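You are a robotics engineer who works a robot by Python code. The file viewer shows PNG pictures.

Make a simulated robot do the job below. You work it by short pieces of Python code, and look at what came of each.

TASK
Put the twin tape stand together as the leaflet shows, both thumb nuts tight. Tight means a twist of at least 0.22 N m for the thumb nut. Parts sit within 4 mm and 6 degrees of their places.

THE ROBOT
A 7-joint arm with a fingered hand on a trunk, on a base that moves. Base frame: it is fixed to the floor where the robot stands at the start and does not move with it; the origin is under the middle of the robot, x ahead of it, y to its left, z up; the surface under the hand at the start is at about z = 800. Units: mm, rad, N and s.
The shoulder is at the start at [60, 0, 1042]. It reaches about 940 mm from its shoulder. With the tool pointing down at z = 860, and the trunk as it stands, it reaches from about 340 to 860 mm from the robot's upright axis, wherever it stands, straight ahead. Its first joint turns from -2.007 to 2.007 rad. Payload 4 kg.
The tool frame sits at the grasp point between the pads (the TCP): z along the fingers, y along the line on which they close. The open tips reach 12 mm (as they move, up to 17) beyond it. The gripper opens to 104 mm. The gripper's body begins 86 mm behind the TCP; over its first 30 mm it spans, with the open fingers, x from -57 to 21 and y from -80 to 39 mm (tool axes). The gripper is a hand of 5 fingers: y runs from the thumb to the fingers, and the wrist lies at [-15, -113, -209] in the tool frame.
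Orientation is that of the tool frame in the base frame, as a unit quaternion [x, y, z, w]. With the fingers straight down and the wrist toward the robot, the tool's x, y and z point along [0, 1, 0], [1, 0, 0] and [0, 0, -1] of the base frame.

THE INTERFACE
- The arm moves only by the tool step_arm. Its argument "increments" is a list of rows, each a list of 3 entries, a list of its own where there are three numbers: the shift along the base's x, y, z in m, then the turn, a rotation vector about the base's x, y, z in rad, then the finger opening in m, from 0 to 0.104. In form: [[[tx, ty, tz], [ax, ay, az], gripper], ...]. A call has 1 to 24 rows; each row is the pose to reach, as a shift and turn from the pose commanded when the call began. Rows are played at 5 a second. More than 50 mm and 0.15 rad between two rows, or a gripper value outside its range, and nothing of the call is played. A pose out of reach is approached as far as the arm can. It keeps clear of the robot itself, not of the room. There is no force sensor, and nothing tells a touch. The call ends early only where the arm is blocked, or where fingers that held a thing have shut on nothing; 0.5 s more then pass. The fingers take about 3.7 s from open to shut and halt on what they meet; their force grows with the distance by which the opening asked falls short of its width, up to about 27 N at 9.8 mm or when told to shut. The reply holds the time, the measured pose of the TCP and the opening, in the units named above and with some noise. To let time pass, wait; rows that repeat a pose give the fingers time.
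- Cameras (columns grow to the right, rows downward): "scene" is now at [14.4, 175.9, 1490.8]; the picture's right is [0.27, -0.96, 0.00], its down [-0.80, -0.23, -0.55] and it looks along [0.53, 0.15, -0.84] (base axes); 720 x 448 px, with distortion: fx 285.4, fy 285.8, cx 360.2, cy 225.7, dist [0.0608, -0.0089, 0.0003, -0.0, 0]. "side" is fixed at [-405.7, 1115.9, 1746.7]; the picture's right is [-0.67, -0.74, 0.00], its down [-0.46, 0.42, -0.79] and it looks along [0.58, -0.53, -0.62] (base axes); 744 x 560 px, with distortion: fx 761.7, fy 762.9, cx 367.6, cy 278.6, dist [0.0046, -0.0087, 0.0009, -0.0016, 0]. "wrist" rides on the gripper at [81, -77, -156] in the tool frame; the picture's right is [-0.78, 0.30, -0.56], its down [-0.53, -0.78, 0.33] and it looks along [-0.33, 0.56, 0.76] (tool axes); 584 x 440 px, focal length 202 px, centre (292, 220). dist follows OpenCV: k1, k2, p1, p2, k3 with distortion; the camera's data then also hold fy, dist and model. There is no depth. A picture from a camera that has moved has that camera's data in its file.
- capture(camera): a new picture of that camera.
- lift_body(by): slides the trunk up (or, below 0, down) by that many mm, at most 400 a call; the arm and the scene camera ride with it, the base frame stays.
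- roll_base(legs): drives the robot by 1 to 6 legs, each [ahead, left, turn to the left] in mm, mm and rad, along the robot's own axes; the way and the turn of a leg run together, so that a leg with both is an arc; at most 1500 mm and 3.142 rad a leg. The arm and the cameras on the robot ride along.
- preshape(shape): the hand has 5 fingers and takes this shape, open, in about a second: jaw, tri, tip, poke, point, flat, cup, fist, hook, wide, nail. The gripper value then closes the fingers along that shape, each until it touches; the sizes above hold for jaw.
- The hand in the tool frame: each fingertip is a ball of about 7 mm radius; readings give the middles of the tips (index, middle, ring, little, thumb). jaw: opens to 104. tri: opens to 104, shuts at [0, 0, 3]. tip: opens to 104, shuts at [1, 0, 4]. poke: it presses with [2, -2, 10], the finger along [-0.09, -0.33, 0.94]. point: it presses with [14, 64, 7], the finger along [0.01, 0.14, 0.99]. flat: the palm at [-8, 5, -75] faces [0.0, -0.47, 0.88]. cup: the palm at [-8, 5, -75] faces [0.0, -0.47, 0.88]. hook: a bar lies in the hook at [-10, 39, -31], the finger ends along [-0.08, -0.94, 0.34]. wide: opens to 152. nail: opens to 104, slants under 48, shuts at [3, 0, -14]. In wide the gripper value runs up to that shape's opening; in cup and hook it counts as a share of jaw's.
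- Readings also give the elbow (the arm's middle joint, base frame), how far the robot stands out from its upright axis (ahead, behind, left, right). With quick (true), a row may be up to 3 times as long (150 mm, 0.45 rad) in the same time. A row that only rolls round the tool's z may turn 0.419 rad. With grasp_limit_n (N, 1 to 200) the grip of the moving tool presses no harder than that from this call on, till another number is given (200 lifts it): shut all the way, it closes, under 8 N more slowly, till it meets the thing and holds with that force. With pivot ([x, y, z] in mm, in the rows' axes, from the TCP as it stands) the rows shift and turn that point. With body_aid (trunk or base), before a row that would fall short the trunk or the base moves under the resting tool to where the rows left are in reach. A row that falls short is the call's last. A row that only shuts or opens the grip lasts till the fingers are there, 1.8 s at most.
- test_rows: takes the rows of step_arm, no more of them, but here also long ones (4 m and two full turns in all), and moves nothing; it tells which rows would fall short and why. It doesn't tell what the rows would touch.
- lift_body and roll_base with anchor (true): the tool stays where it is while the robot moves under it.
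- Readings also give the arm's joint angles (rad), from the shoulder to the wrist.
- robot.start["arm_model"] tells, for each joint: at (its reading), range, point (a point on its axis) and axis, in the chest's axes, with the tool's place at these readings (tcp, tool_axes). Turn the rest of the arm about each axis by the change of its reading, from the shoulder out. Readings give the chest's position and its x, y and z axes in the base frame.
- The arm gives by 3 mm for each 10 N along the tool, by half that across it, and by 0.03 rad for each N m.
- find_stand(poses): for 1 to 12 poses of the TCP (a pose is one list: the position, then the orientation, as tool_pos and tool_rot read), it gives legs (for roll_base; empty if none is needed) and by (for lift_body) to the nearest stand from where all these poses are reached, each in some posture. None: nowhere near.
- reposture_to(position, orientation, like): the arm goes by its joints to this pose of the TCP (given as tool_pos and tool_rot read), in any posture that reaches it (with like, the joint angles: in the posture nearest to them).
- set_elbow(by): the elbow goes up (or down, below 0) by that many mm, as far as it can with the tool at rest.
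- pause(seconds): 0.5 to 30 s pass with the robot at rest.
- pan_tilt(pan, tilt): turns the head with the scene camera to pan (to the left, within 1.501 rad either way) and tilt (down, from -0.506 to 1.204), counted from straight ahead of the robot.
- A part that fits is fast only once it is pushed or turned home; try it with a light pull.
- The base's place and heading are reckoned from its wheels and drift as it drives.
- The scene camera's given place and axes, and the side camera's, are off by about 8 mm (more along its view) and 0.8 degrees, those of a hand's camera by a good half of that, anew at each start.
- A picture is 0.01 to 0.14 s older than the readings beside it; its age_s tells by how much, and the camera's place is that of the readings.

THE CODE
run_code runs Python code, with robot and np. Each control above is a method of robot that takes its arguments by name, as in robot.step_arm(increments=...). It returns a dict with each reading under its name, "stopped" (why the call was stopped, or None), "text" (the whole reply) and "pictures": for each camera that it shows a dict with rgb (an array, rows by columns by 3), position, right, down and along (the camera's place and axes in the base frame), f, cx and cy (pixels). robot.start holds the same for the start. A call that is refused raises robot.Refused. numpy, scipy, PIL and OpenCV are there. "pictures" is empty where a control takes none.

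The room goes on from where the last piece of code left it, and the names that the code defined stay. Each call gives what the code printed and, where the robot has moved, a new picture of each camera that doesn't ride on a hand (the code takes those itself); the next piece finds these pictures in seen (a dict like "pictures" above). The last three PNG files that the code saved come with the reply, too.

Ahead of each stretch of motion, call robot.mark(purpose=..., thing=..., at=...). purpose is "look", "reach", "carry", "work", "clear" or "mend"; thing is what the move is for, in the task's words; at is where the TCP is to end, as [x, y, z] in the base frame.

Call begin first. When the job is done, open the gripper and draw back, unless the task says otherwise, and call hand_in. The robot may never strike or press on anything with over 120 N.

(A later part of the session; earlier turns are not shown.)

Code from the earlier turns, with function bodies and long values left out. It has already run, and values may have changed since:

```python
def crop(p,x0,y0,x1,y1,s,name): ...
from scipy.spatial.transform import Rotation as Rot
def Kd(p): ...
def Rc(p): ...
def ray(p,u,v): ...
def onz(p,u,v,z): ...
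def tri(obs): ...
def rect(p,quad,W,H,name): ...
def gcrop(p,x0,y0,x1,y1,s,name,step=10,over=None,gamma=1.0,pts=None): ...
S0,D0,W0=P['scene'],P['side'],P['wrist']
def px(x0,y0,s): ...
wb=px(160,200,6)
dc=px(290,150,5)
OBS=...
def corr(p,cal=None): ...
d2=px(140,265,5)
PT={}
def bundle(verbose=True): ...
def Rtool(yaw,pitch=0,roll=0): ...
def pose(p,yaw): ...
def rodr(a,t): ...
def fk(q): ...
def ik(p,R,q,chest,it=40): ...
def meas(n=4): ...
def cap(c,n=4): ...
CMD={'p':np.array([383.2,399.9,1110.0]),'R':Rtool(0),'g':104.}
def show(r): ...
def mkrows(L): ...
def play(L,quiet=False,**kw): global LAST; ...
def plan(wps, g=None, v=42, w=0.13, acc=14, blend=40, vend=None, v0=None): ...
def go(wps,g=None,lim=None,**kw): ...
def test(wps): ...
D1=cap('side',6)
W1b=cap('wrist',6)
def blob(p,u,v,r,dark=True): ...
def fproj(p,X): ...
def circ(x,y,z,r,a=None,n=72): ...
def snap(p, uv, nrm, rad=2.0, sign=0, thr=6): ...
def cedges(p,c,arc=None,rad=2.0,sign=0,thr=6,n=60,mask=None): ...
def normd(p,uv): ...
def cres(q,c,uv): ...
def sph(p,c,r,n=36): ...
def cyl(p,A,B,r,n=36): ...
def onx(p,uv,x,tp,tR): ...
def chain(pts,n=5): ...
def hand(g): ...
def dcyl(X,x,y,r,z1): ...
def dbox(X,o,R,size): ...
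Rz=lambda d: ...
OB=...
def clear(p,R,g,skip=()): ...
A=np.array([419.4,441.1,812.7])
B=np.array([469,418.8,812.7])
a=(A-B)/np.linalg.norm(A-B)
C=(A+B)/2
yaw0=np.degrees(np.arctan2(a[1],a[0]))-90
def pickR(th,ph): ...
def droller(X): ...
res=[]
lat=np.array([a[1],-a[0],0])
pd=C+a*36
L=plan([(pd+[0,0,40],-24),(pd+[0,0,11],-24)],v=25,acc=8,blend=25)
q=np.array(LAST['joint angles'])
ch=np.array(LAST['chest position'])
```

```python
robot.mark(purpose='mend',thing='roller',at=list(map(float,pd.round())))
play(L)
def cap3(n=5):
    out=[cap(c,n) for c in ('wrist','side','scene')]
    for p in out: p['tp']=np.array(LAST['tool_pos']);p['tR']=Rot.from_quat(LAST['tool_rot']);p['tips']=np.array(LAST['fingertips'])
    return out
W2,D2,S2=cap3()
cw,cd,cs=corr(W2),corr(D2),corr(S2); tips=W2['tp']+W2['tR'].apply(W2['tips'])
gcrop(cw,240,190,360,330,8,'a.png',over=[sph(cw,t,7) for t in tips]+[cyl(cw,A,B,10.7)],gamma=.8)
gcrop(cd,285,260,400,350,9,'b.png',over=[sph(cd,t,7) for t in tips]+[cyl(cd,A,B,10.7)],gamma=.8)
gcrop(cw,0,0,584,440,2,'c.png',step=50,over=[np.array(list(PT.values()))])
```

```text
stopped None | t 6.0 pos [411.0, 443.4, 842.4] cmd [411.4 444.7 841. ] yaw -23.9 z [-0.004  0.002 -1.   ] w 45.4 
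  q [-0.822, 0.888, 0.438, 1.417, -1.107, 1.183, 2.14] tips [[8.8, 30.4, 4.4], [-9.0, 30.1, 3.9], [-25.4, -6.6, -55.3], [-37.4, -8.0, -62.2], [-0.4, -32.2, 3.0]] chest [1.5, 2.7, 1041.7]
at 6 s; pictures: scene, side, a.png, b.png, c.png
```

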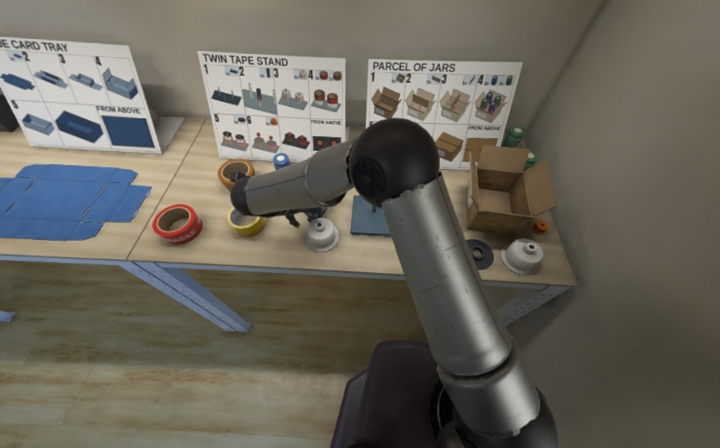

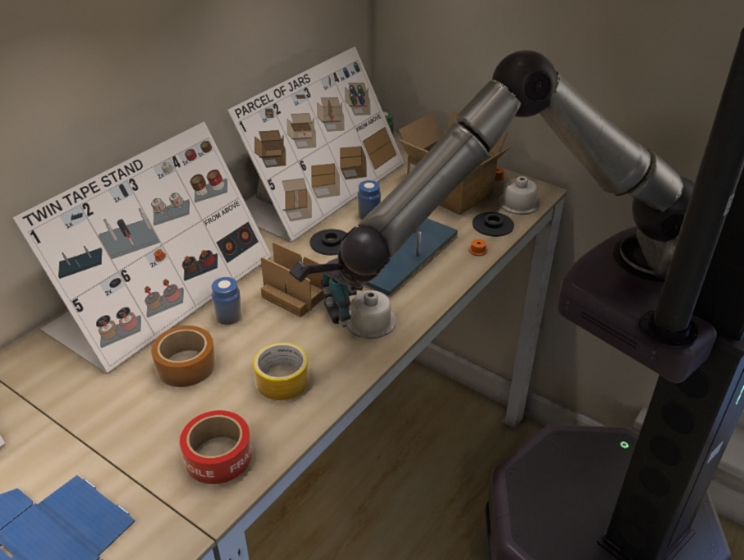

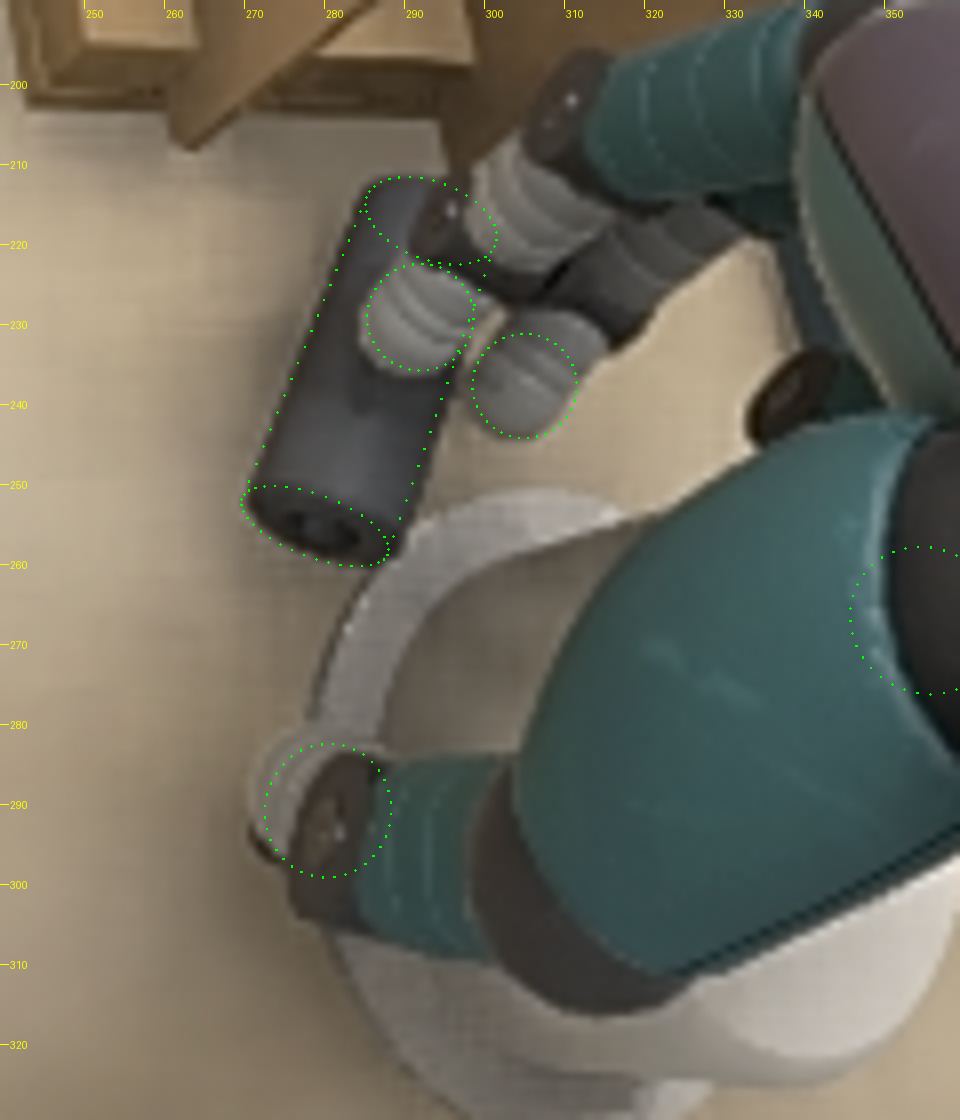

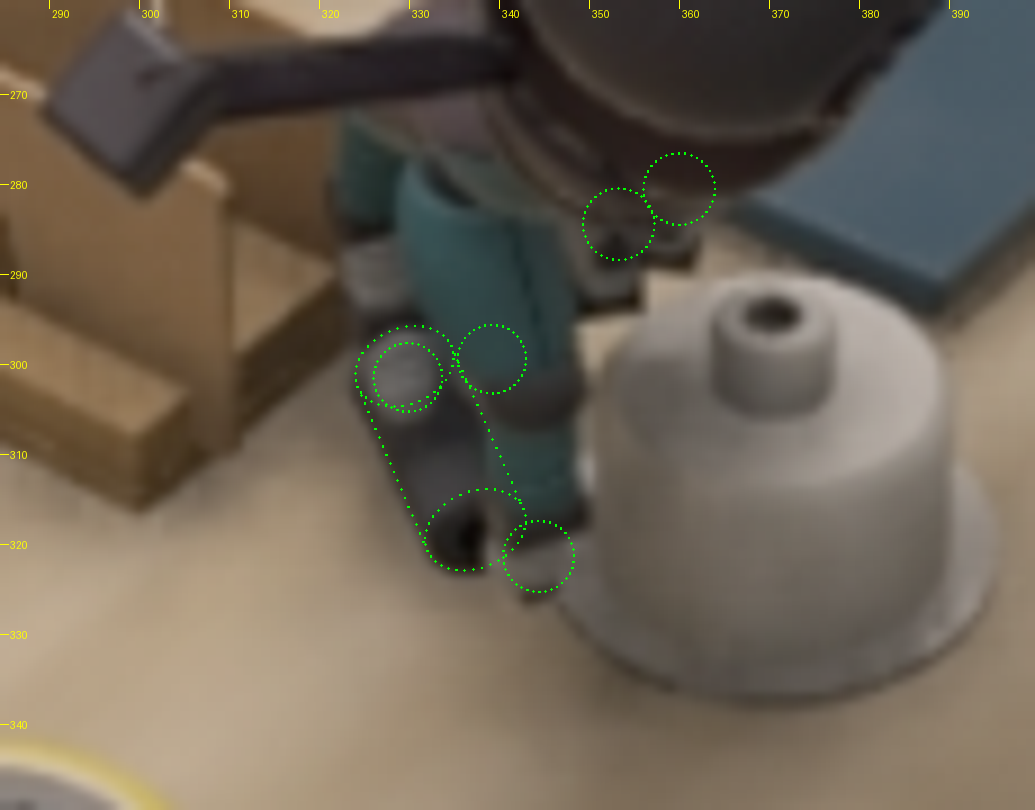

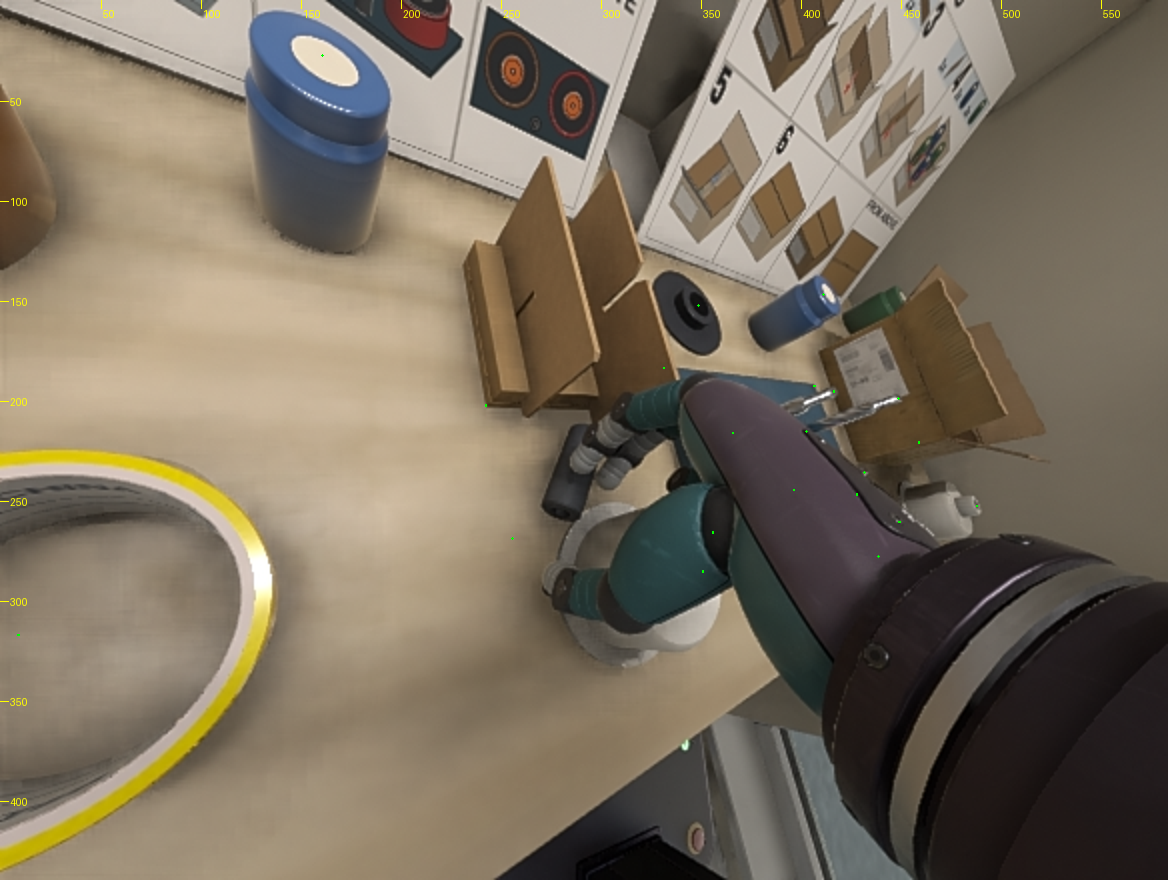

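```python
p1=pd+[0,0.8,-1.0]; p3=p1+a*40+lat*28
robot.mark(purpose='mend',thing='roller',at=list(map(float,p3.round())))
go([(p1,None)],v=6,acc=3)
go([(p1+a*14+lat*3,None),(p3,None)],v=10,acc=4)
W3,D3,S3=cap3()
cw,cd,cs=corr(W3),corr(D3),corr(S3); sh=a*40+lat*28
gcrop(cw,240,190,360,330,8,'a.png',over=[cyl(cw,A+sh,B+sh,10.7)],gamma=.8)
gcrop(cd,270,270,385,360,9,'b.png',over=[cyl(cd,A+sh,B+sh,10.7)],gamma=.8)
```

```text
stopped None | t 7.3 pos [410.8, 444.5, 832.4] cmd [411.4 445.5 829. ] yaw -24.2 z [ 0.004 -0.007 -1.   ] w 45.8 
  q [-0.834, 0.911, 0.422, 1.41, -1.117, 1.18, 2.155] tips [[8.8, 30.4, 4.4], [-9.4, 28.9, 3.6], [-25.4, -6.6, -55.3], [-37.4, -8.0, -62.2], [-0.4, -32.2, 3.0]] chest [1.0, 1.7, 1042.2]
stopped None | t 9.2 pos [386.7, 486.8, 830.5] cmd [386.4 487.5 829. ] yaw -23.9 z [-0.001 -0.003 -1.   ] w 45.1 
  q [-0.911, 0.977, 0.45, 1.285, -1.101, 1.26, 2.154] tips [[8.8, 30.4, 4.4], [-8.9, 28.7, 4.1], [-25.4, -6.6, -55.3], [-37.4, -8.0, -62.2], [-0.4, -32.2, 3.0]] chest [0.0, 3.3, 1041.2]
at 9 s; pictures: scene, side, a.png, b.png
```

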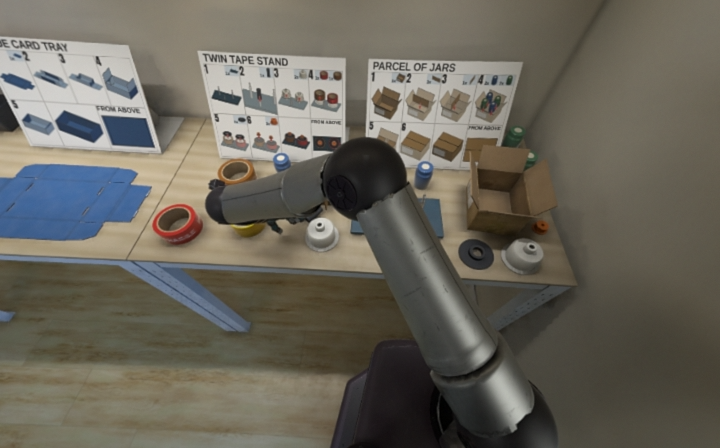

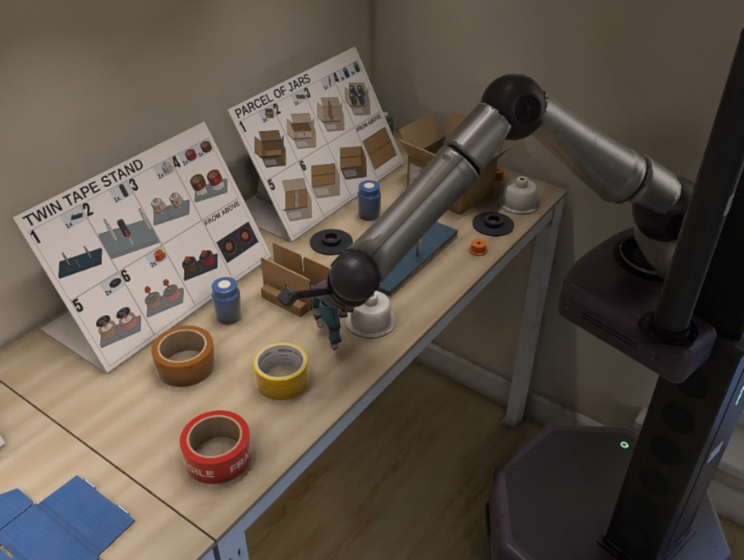

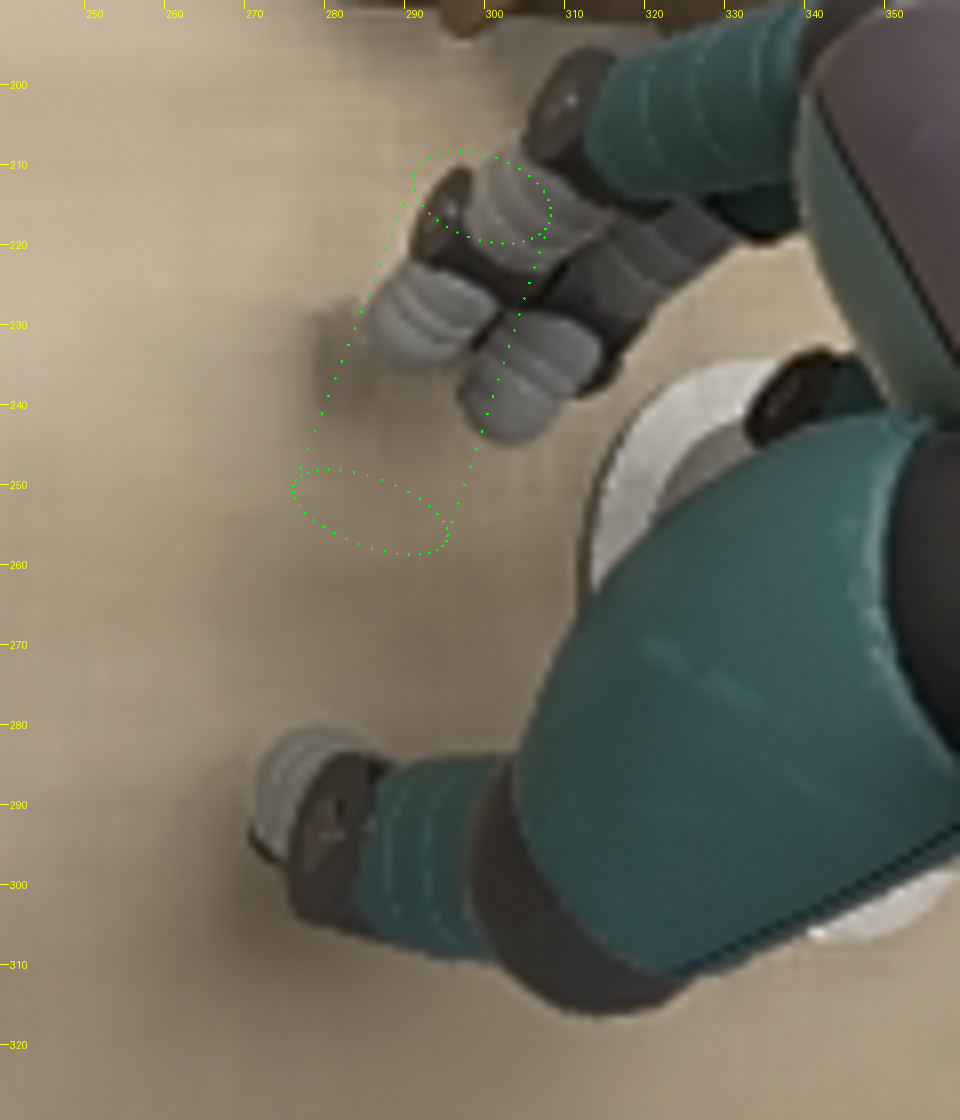

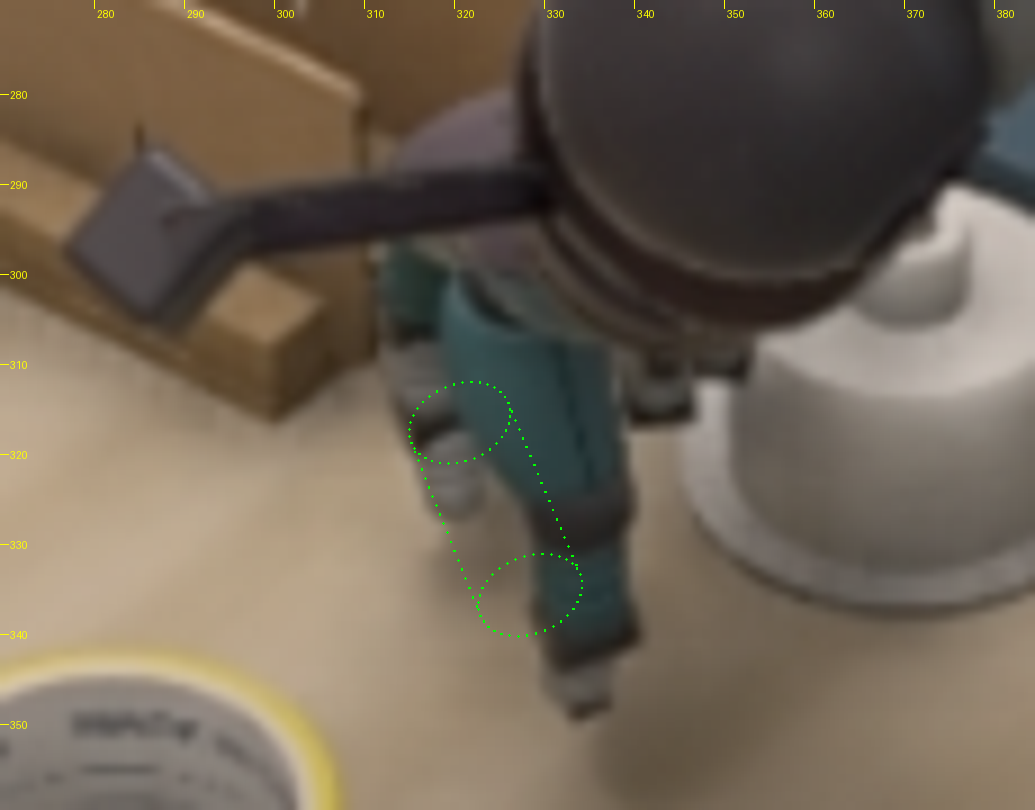

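```python
gcrop(cw,260,150,380,260,8,'a.png',over=[cyl(cw,A,B,10.7)],gamma=.8)
gcrop(cs,265,190,350,245,12,'b.png',over=[cyl(cs,A,B,10.7)],gamma=.7)
print(LAST['text'])
```

```text
t: 9.2
tool_pos: [386.7, 486.8, 830.5]
tool_rot: [0.838, 0.545, -0.001, 0.001]
width: 45.1
shape: tri
fingertips: [[8.8, 30.4, 4.4], [-8.9, 28.7, 4.1], [-25.4, -6.6, -55.3], [-37.4, -8.0, -62.2], [-0.4, -32.2, 3.0]]
joint angles: [-0.911, 0.977, 0.45, 1.285, -1.101, 1.26, 2.154]
elbow: [236.9, 230.5, 1235.9]
joints allow a turn about the tool's z of: [1.396, -3.84]
trunk travel left (down, up): [-622.0, 368.0]
robot x, y, heading: [-4.4, -0.6, 0.001]
stands out: [445.0, 276.0, 574.0, 276.0]
chest position: [0.0, 3.3, 1041.2]
chest axes: [[1.0, 0.0001, -0.001], [-0.0001, 1.0, -0.0025], [0.001, 0.0025, 1.0]]
head pan, tilt: [0.274, 0.99]
at 9 s; pictures: a.png, b.png
```

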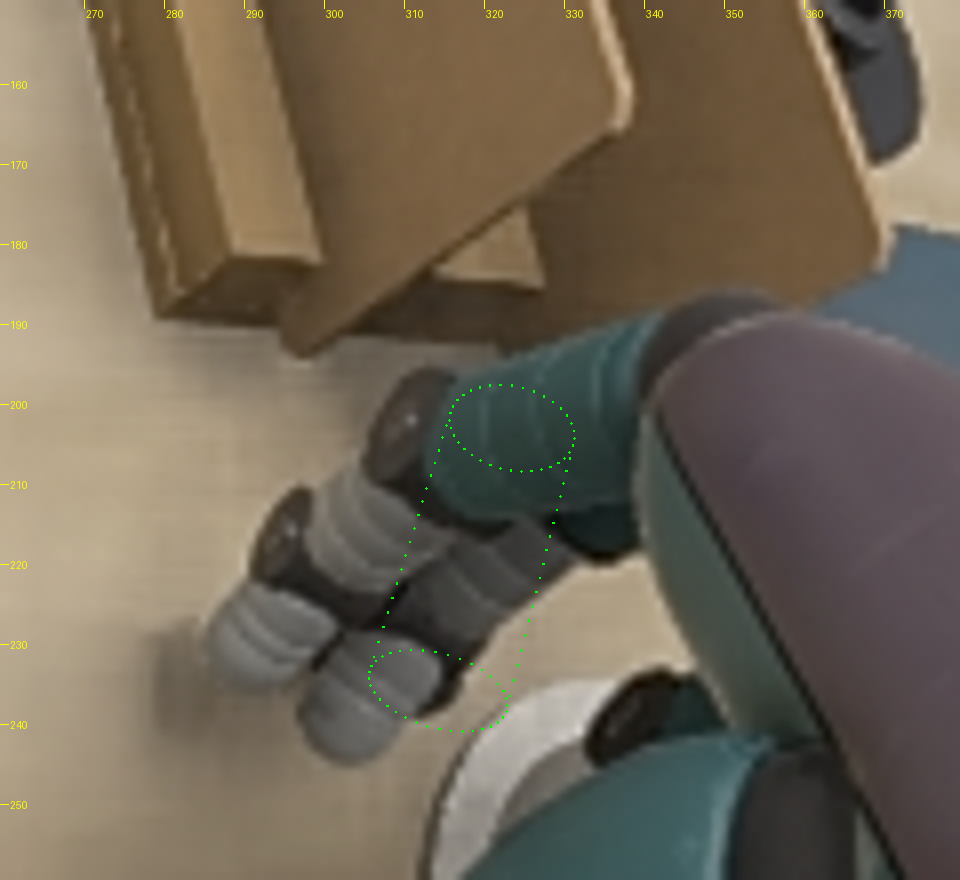

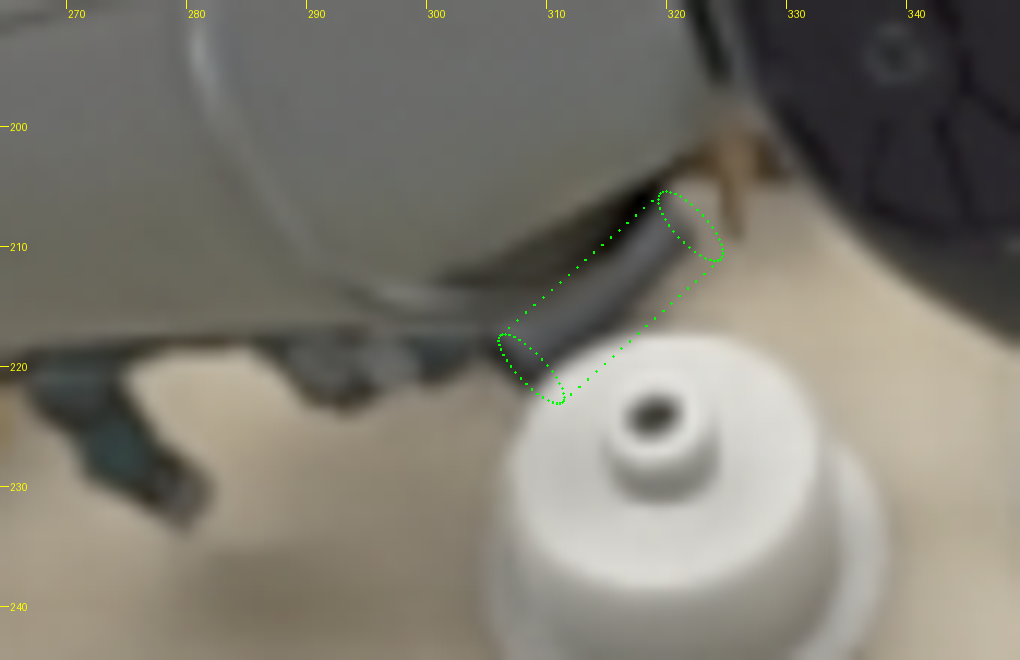

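```python
w3=px(260,150,8); w2c=px(240,190,8)
OBS['jar1'].append((W2,*blob(W2,162,30,22,False)))
OBS['jar1'].pop()
OBS['jar2'].append((W2,*blob(W2,412,146,6,False)))
OBS['rackNLb']+=[(W2,*w2c(24,109)),(W3,*w3(156,318))]
OBS['card1Nb']=[(W2,*w2c(185,151)),(W3,*w3(298,358)),(W0,*wb(297,214))]
OBS['card1Nt']=[(D0,*d2(850,73)),(W0,*wb(340,160)),(W3,*w3(628,128))]
OBS['card2Nt']=[(D0,*dc(216,600)),(W0,*wb(482,247)),(W3,*w3(890,266))]
bundle()
cw,cs=corr(W3),corr(S3)
A2,B2=A+lat*4+a*2,B+lat*7+a*2
gcrop(cw,280,190,350,260,12,'a.png',over=[cyl(cw,A2,B2,10.5)],gamma=.7)
gcrop(cs,295,195,335,230,24,'b.png',over=[cyl(cs,A2,B2,10.5)],gamma=.7)
H=hand(45.4);X=W1b.get('tp',np.array([399.6,484.9,899.8]))+Rot.from_quat([0.61,0.792,-0.001,0]).apply(H[:,:3]); cd=corr(D1)
gcrop(cd,285,240,365,330,11,'c.png',over=[sph(cd,x,r) for x,r in zip(X[:60:2],H[:60:2,3])],gamma=.8)
```

```text
scene [-0.882   0.9829  3.735   0.0005 -0.0006 -0.0083]
side [ 2.7631 -0.966   7.9178  0.0034  0.0048  0.0085]
wrist [-2.5803 -3.8828 -5.6917  0.0034 -0.0044 -0.004 ]
roller [397.2 488.7 855. ] [1.1 0.9 4. ] [(-0.0, -0.0), (0.0, 0.1), (-0.1, -0.0)]
hubA [383.8 392.8 865. ] [1.1 1.  4. ] [(-0.2, -0.0), (0.1, 0.1), (0.1, -0.0), (-0.0, -0.1)]
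hubB [ 459.9 -130.9  865. ] [2.6 2.6 4. ] [(0.0, -0.1), (0.0, 0.1)]
nutA [400.6  74.8 820.1] [1.8 1.7 4.1] [(-0.1, -0.1), (0.0, 0.3), (0.0, -0.1), (-0.0, -0.0)]
nutB [ 570.2 -183.3  820.2] [3.1 2.8 4.1] [(0.2, 0.2), (-0.3, 0.1)]
discA [625.7 286.5 815.5] [2.  1.7 4.3] [(-0.2, -0.2), (0.5, -0.1), (0.1, 0.3)]
discB [442.1 -21.5 815.5] [2.2 2.2 4.3] [(-0.0, -0.1), (0.7, -0.0), (-0.0, 0.4)]
cFL [539.7 345.  815.3] [1.4 1.3 4.1] [(0.1, 0.1), (-0.2, 0.1), (-0.1, -0.3)]
cNL [413.5 318.  815.3] [1.2 1.1 4.1] [(-0.1, -0.1), (-0.1, -0.2), (0.0, -0.5), (-0.1, 0.2)]
cNR [466.1  68.9 815.3] [2.  1.9 4.1] [(-0.3, -0.1), (0.2, -0.2)]
cFR [592.7  95.2 815.3] [2.1 1.9 4.1] [(-0.1, -0.0), (0.1, -0.1)]
pinL [498.6 271.5 898.4] [1.4 1.3 4. ] [(0.1, 0.2), (0.4, -0.1), (-0.1, 0.1)]
pinR [525.4 143.8 898.4] [1.8 1.6 4. ] [(0.2, 0.2), (-0.2, -0.1)]
pinC [457.4 196.  874.1] [1.6 1.5 4.1] [(0.2, 0.3), (-0.2, -0.1)]
pinLb [498.6 271.5 815.4] [1.4 1.3 4.1] [(0.0, -0.0), (-0.3, 0.1), (0.0, 0.0)]
pinRb [525.4 143.7 815.5] [1.8 1.6 4.1] [(0.0, -0.0), (-0.0, 0.4)]
pinCb [457.4 196.  815.5] [1.5 1.5 4.1] [(-0.0, -0.0), (0.1, -0.1), (-0.2, -0.0)]
jar1 [571.2 581.  878.7] [1.5 1.2 4.3] [(0.1, -0.1), (0.0, -0.5), (-0.4, 0.1)]
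jar2 [651.4 156.9 877.6] [1.8 2.2 4.1] [(-0.2, 0.1), (-0.0, -0.3), (-0.0, 0.0)]
brown [513.  708.9 846.4] [1.8 1.4 4.1] [(-0.0, 0.1), (-0.0, -0.0)]
red [309.1 775.9 846.4] [1.6 1.4 4.1] [(0.0, 0.0), (-0.0, 0.0)]
yellow [372.1 605.9 846. ] [1.3 1.1 4. ] [(0.0, -0.1), (0.0, 0.0)]
rackNLb [480.4 482.1 800.9] [1.1 1.  4.1] [(0.1, 0.1), (0.1, 0.3), (-0.2, -0.1), (0.3, -0.0), (-0.2, -0.0), (0.2, -0.0)]
card1Nb [474.3 461.5 810.2] [1.2 1.4 4.3] [(-0.6, 0.1), (0.3, -0.0), (0.3, -0.1)]
card1Nt [470.2 463.8 883. ] [1.  1.1 4. ] [(-0.1, 1.4), (0.1, -0.1), (0.2, 0.0)]
card2Nt [469.  409.1 880.6] [1.  1.2 4. ] [(0.4, 0.1), (-0.1, 0.0), (-0.0, -0.2)]
at 9 s; pictures: a.png, b.png, c.png
```

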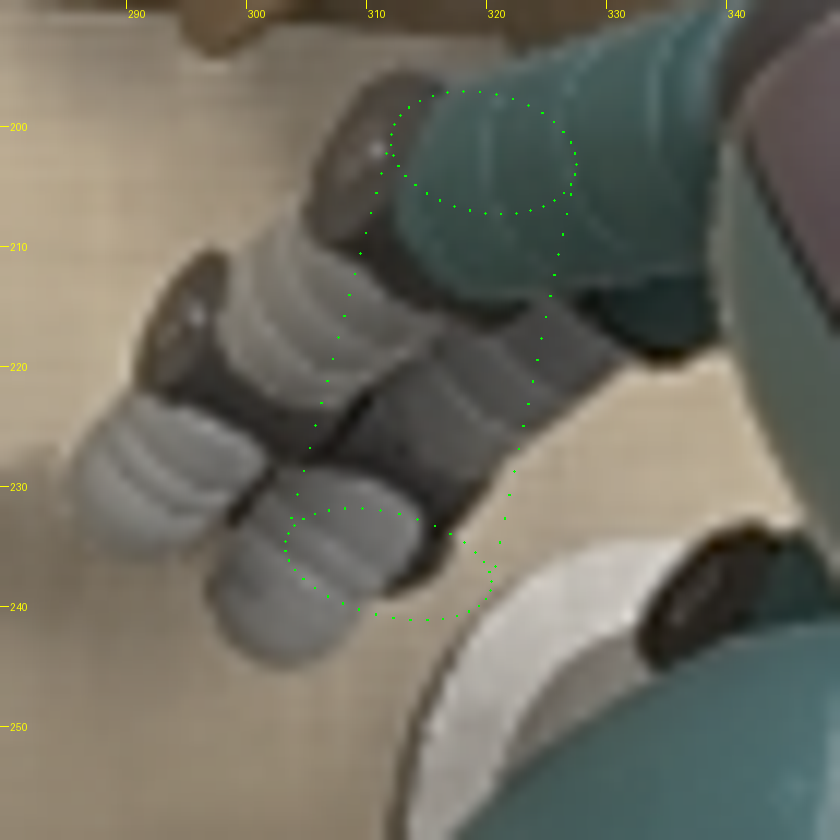

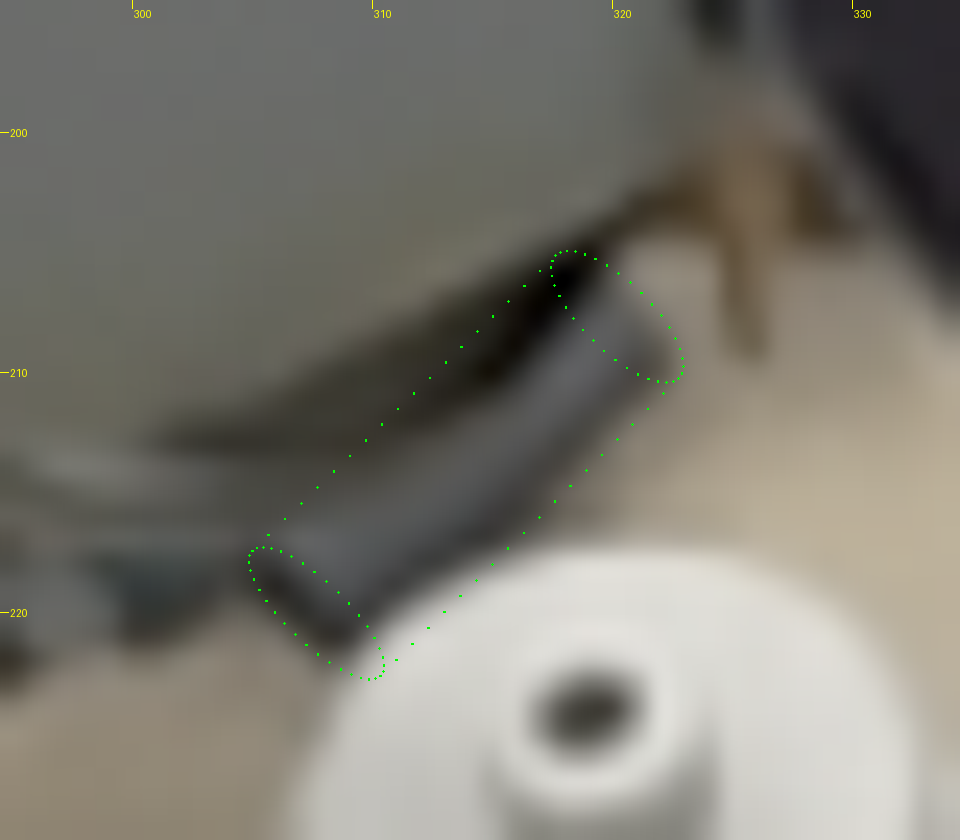

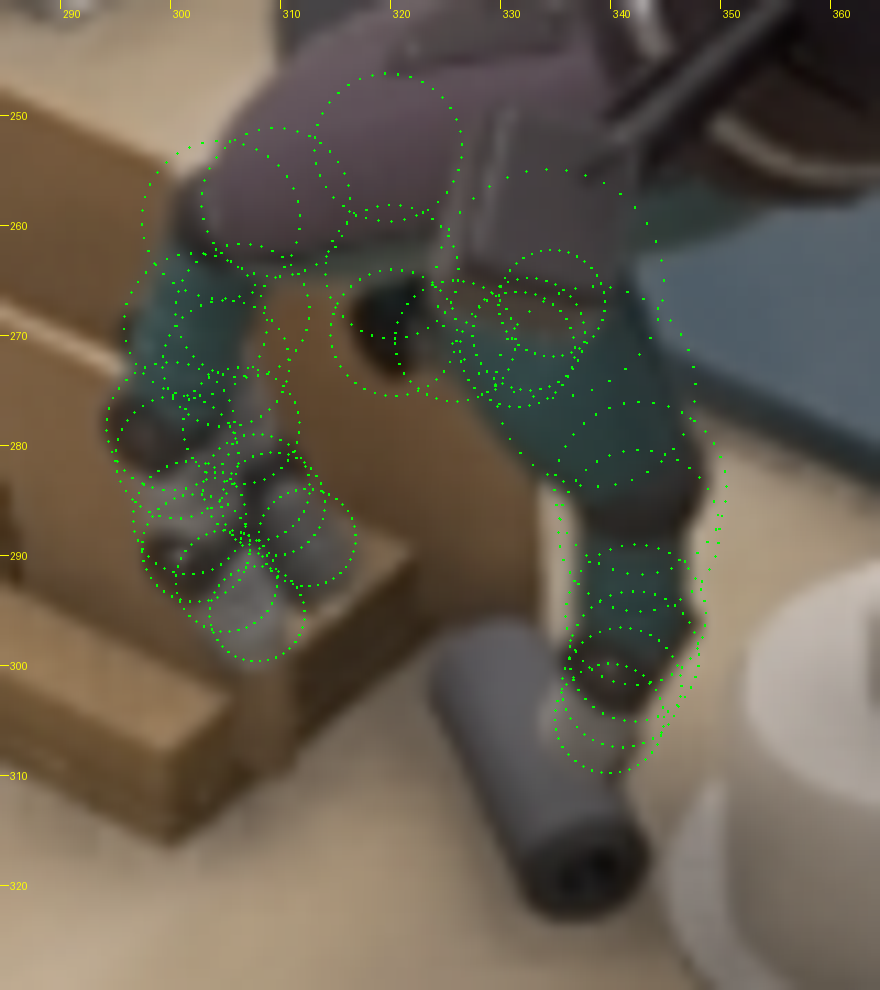

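```python
A,B=A+lat*8+a*1.5,B+lat*9.5+a*1.5; A[2]=B[2]=812.3; a=(A-B)/np.linalg.norm(A-B); C=(A+B)/2; lat=np.array([a[1],-a[0],0]); print(A,B,C)
OB['hubA']=lambda X:np.minimum.reduce([dcyl(X,383.8,392.8,32.5,845)-4,dcyl(X,383.8,392.8,12.5,865),dcyl(X,383.8,392.8,46,805)])
OB['card1']=lambda X:dbox(X,np.array([472.5,460.5,806]),Rz(12),[125,4,78])
OB['card2']=lambda X:dbox(X,np.array([469,407,806]),Rz(12),[150,4,76])
res=[]
for yaw in (78,84,90,96,102):
  for th in (50,55,60,65,70,75):
    for ph in (-4,0,4):
      R=Rz(yaw)*Rot.from_euler('y',ph,degrees=True)*Rtool(0,0,th-90)
      for g in (36,40,44):
        H=hand(g); XH=R.apply(H[:,:3])
        for s in (-3,0,3,6,9):
          for l in (-2,0,2):
            p=C+a*s+[0,0,2]-R.apply([0,0,4])+l*R.apply([0,1,0])
            c={k:(OB[k](XH+p)-H[:,3]).min() for k in ('hubA','card1','card2','roller')}
            res.append((round(float(min(c.values())),1),yaw,th,ph,g,s,l,{k:round(float(v),1) for k,v in c.items()}))
res.sort(key=lambda r:-r[0])
for y in (78,84,90,96,102):
    for th in (55,60,65,70): print([r for r in res if r[1]==y and r[2]==th][0])
```

```text
[421.31238194 449.01156086 812.3       ] [471.52747017 428.07964948 812.3       ] [446.41992606 438.54560517 812.3       ]
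(-8.8, 78, 55, 4, 36, -3, 2, {'hubA': -8.8, 'card1': -1.0, 'card2': 16.3, 'roller': 5.8})
(-5.9, 78, 60, 4, 36, -3, 2, {'hubA': -5.6, 'card1': -5.9, 'card2': 16.2, 'roller': 5.8})
(-5.8, 78, 65, 0, 36, -3, 0, {'hubA': -5.8, 'card1': -3.9, 'card2': 15.7, 'roller': 5.5})
(-4.8, 78, 70, 0, 36, 0, 0, {'hubA': -4.8, 'card1': -4.7, 'card2': 13.7, 'roller': 5.4})
(-8.2, 84, 55, 4, 36, -3, 2, {'hubA': -8.2, 'card1': 1.7, 'card2': 13.7, 'roller': 5.2})
(-4.6, 84, 60, 4, 36, -3, 2, {'hubA': -4.6, 'card1': -3.6, 'card2': 13.6, 'roller': 5.2})
(-4.5, 84, 65, 0, 36, -3, -2, {'hubA': -4.5, 'card1': -3.4, 'card2': 14.1, 'roller': 2.1})
(-3.1, 84, 70, -4, 36, -3, -2, {'hubA': -3.1, 'card1': -2.6, 'card2': 6.4, 'roller': 2.1})
(-6.8, 90, 55, 4, 36, -3, 2, {'hubA': -6.8, 'card1': 4.7, 'card2': 11.1, 'roller': 4.4})
(-3.0, 90, 60, 4, 36, -3, 2, {'hubA': -3.0, 'card1': -0.7, 'card2': 11.0, 'roller': 4.3})
(-2.6, 90, 65, 4, 36, 3, 2, {'hubA': -2.6, 'card1': 0.1, 'card2': 16.7, 'roller': 4.1})
(-1.8, 90, 70, -4, 36, -3, -2, {'hubA': 0.5, 'card1': -1.8, 'card2': 6.5, 'roller': 0.5})
(-4.5, 96, 55, 4, 44, -3, -2, {'hubA': -4.5, 'card1': 7.3, 'card2': 8.6, 'roller': 2.7})
(-0.6, 96, 60, 4, 44, -3, -2, {'hubA': -0.6, 'card1': 1.9, 'card2': 8.5, 'roller': 2.4})
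(0.7, 96, 65, 4, 36, 0, 2, {'hubA': 1.2, 'card1': 0.7, 'card2': 11.3, 'roller': 2.2})
(0.9, 96, 70, 4, 36, 6, 2, {'hubA': 0.9, 'card1': 1.3, 'card2': 17.1, 'roller': 1.9})
(-0.7, 102, 55, 4, 44, -3, -2, {'hubA': -0.7, 'card1': 9.9, 'card2': 5.1, 'roller': 0.6})
(2.4, 102, 60, 4, 44, -3, 2, {'hubA': 2.4, 'card1': 5.8, 'card2': 5.1, 'roller': 3.6})
(3.3, 102, 65, 4, 44, 0, 2, {'hubA': 4.0, 'card1': 3.5, 'card2': 7.7, 'roller': 3.3})
(3.6, 102, 70, 4, 44, 6, 2, {'hubA': 3.7, 'card1': 4.4, 'card2': 13.2, 'roller': 3.6})
at 9 s; pictures: none, as the robot has not moved
```

```python
Rp=Rz(97)*Rot.from_euler('y',4,degrees=True)*Rtool(0,0,64-90)
pp=C-a*0.5+[0,0,2]-Rp.apply([0,0,4])+1*Rp.apply([0,1,0]); print(pp)
L=plan([(CMD['p']+[2,-3,65],Rtool(-10)),(pp+[-15,5,85],Rz(-10)*Rp),(pp+[-2,0,30],Rp)],g=40,v=35,w=0.14,acc=12,blend=45)
q=np.array(LAST['joint angles']);ch=np.array(LAST['chest position'])
for p,R,g in L:
    q,e=ik(p,R.as_matrix(),q,ch,12); print(p.round(),clear(p,R,g),q.round(2))
print(robot.test_rows(increments=mkrows(L[:24]))['text'],len(L))
for h in (20,10,0): print(clear(pp+[0,0,h],Rp,40))
for y in (10,-10,-30):
    test([(CMD['p']+[0,0,80],0),(pp+[0,0,80],Rp),(pp,Rp),(pp+[0,0,130],Rp),([457,196,940],Rtool(y,0,64)),([457,196,850],Rtool(y,0,64))]); print(clear(np.array([457,196,850]),Rtool(y,0,64),22))
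```

```text
[444.9888852  439.37857716 817.81666204]
[387. 487. 838.] {'table': 24.2, 'hubA': 22.9, 'roller': 13.1} [-0.91  0.96  0.44  1.3  -1.1   1.24  2.12]
[387. 486. 855.] {} [-0.9   0.91  0.44  1.33 -1.1   1.21  2.06]
[388. 485. 878.] {} [-0.88  0.85  0.45  1.38 -1.11  1.17  1.97]
[391. 482. 892.] {} [-0.86  0.8   0.46  1.42 -1.14  1.11  1.87]
[394. 479. 895.] {} [-0.84  0.77  0.46  1.47 -1.19  1.05  1.78]
[397. 476. 896.] {} [-0.82  0.75  0.46  1.51 -1.24  0.98  1.7 ]
[400. 473. 897.] {} [-0.8   0.73  0.46  1.56 -1.29  0.91  1.61]
[403. 470. 897.] {} [-0.78  0.71  0.46  1.6  -1.34  0.84  1.52]
[407. 467. 898.] {} [-0.75  0.69  0.47  1.63 -1.38  0.76  1.42]
[410. 464. 899.] {} [-0.72  0.67  0.47  1.66 -1.42  0.68  1.32]
[413. 460. 899.] {} [-0.68  0.66  0.48  1.69 -1.45  0.6   1.21]
[417. 457. 900.] {} [-0.64  0.65  0.49  1.71 -1.47  0.52  1.09]
[420. 454. 901.] {} [-0.6   0.64  0.51  1.72 -1.46  0.45  0.94]
[423. 451. 901.] {} [-0.54  0.64  0.54  1.73 -1.43  0.38  0.75]
[426. 448. 902.] {} [-0.47  0.65  0.59  1.73 -1.35  0.34  0.51]
[431. 445. 896.] {'card1': 24.6} [-0.38  0.69  0.67  1.73 -1.29  0.3   0.27]
[437. 442. 875.] {'card1': 19.3, 'card2': 20.9} [-0.33  0.75  0.7   1.73 -1.29  0.25  0.13]
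[441. 440. 857.] {'hubA': 19.0, 'card1': 15.7, 'card2': 14.8, 'roller': 22.5} [-0.3   0.8   0.7   1.72 -1.31  0.21  0.06]
[443. 439. 848.] {'hubA': 15.5, 'card1': 12.1, 'card2': 11.8, 'roller': 14.6} [-0.29  0.83  0.71  1.71 -1.31  0.2   0.02]
every row is in reach
fingertips at the last pose, as now bent (base frame): [[433.0, 467.0, 839.0], [449.0, 469.0, 847.0], [441.0, 436.0, 909.0], [449.0, 437.0, 921.0], [448.0, 408.0, 848.0]] 19
{'table': 19.0, 'hubA': 11.8, 'card1': 4.5, 'card2': 9.8, 'roller': 8.0}
{'table': 9.0, 'hubA': 6.4, 'rack': 24.0, 'card1': 1.2, 'card2': 9.8, 'roller': 3.3}
{'table': -1.0, 'hubA': 1.1, 'rack': 22.9, 'card1': 1.2, 'card2': 9.8, 'roller': 2.7}
every row is in reach
fingertips at the last pose, as now bent (base frame): [[485.0, 208.0, 857.0], [485.0, 200.0, 841.0], [460.0, 135.0, 852.0], [461.0, 123.0, 845.0], [425.0, 193.0, 850.0]]
{'table': 18.8, 'plate': 5.8, 'pinR': 5.8}
every row is in reach
fingertips at the last pose, as now bent (base frame): [[487.0, 198.0, 857.0], [485.0, 190.0, 841.0], [439.0, 137.0, 852.0], [436.0, 126.0, 845.0], [426.0, 204.0, 850.0]]
{'table': 18.8, 'plate': 5.8, 'pinR': 20.0}
every row is in reach
fingertips at the last pose, as now bent (base frame): [[486.0, 187.0, 857.0], [481.0, 181.0, 841.0], [420.0, 147.0, 852.0], [414.0, 137.0, 845.0], [431.0, 213.0, 850.0]]
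{'table': 18.8, 'plate': 6.2}
at 9 s; pictures: scene, side
```

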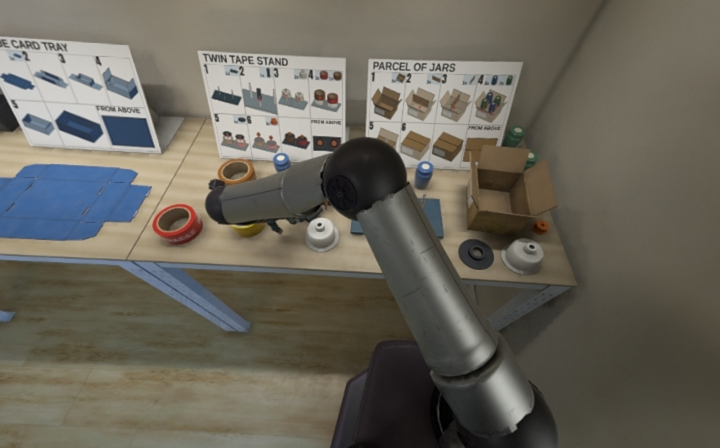

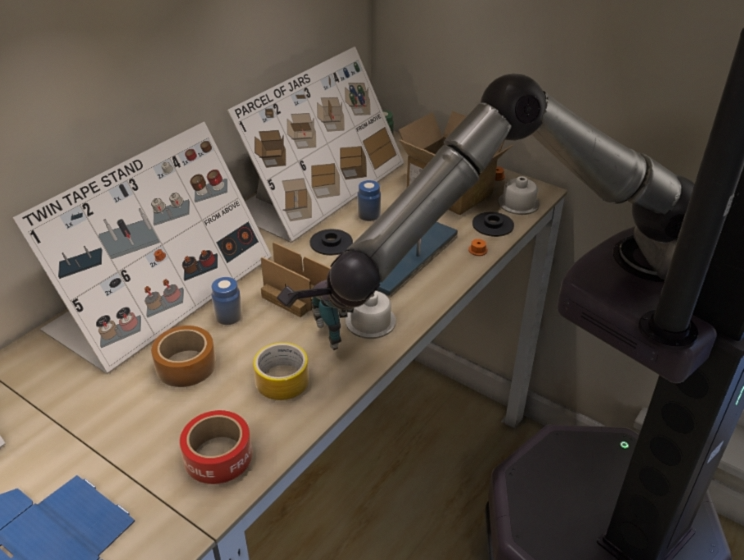

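```python
robot.mark(purpose='mend',thing='roller',at=list(map(float,pp.round())))
play(L)
W4,D4,S4=cap3()
cw,cd,cs=corr(W4),corr(D4),corr(S4); tips=W4['tp']+W4['tR'].apply(W4['tips'])
gcrop(cw,220,170,380,330,6,'a.png',over=[sph(cw,t,7) for t in tips]+[cyl(cw,A,B,10.5),np.array(list(PT.values()))],gamma=.8)
gcrop(cd,285,260,400,350,9,'b.png',over=[sph(cd,t,7) for t in tips]+[cyl(cd,A,B,10.5)],gamma=.8)
gcrop(cs,280,180,360,250,12,'c.png',over=[sph(cs,t,7) for t in tips]+[cyl(cs,A,B,10.5)],gamma=.8)
```

```text
stopped None | t 13.5 pos [442.3, 439.5, 848.9] cmd [443.  439.4 847.8] yaw 97.1 z [ 0.437 -0.011 -0.9  ] w 39.6 
  q [-0.255, 0.845, 0.761, 1.719, -1.353, 0.229, 0.037] tips [[9.4, 27.5, 4.0], [-8.7, 27.0, 4.0], [-25.4, -6.6, -55.3], [-35.6, -7.8, -62.5], [0.2, -28.1, 3.2]] chest [0.8, 1.4, 1041.9]
at 14 s; pictures: scene, side, a.png, b.png, c.png
```

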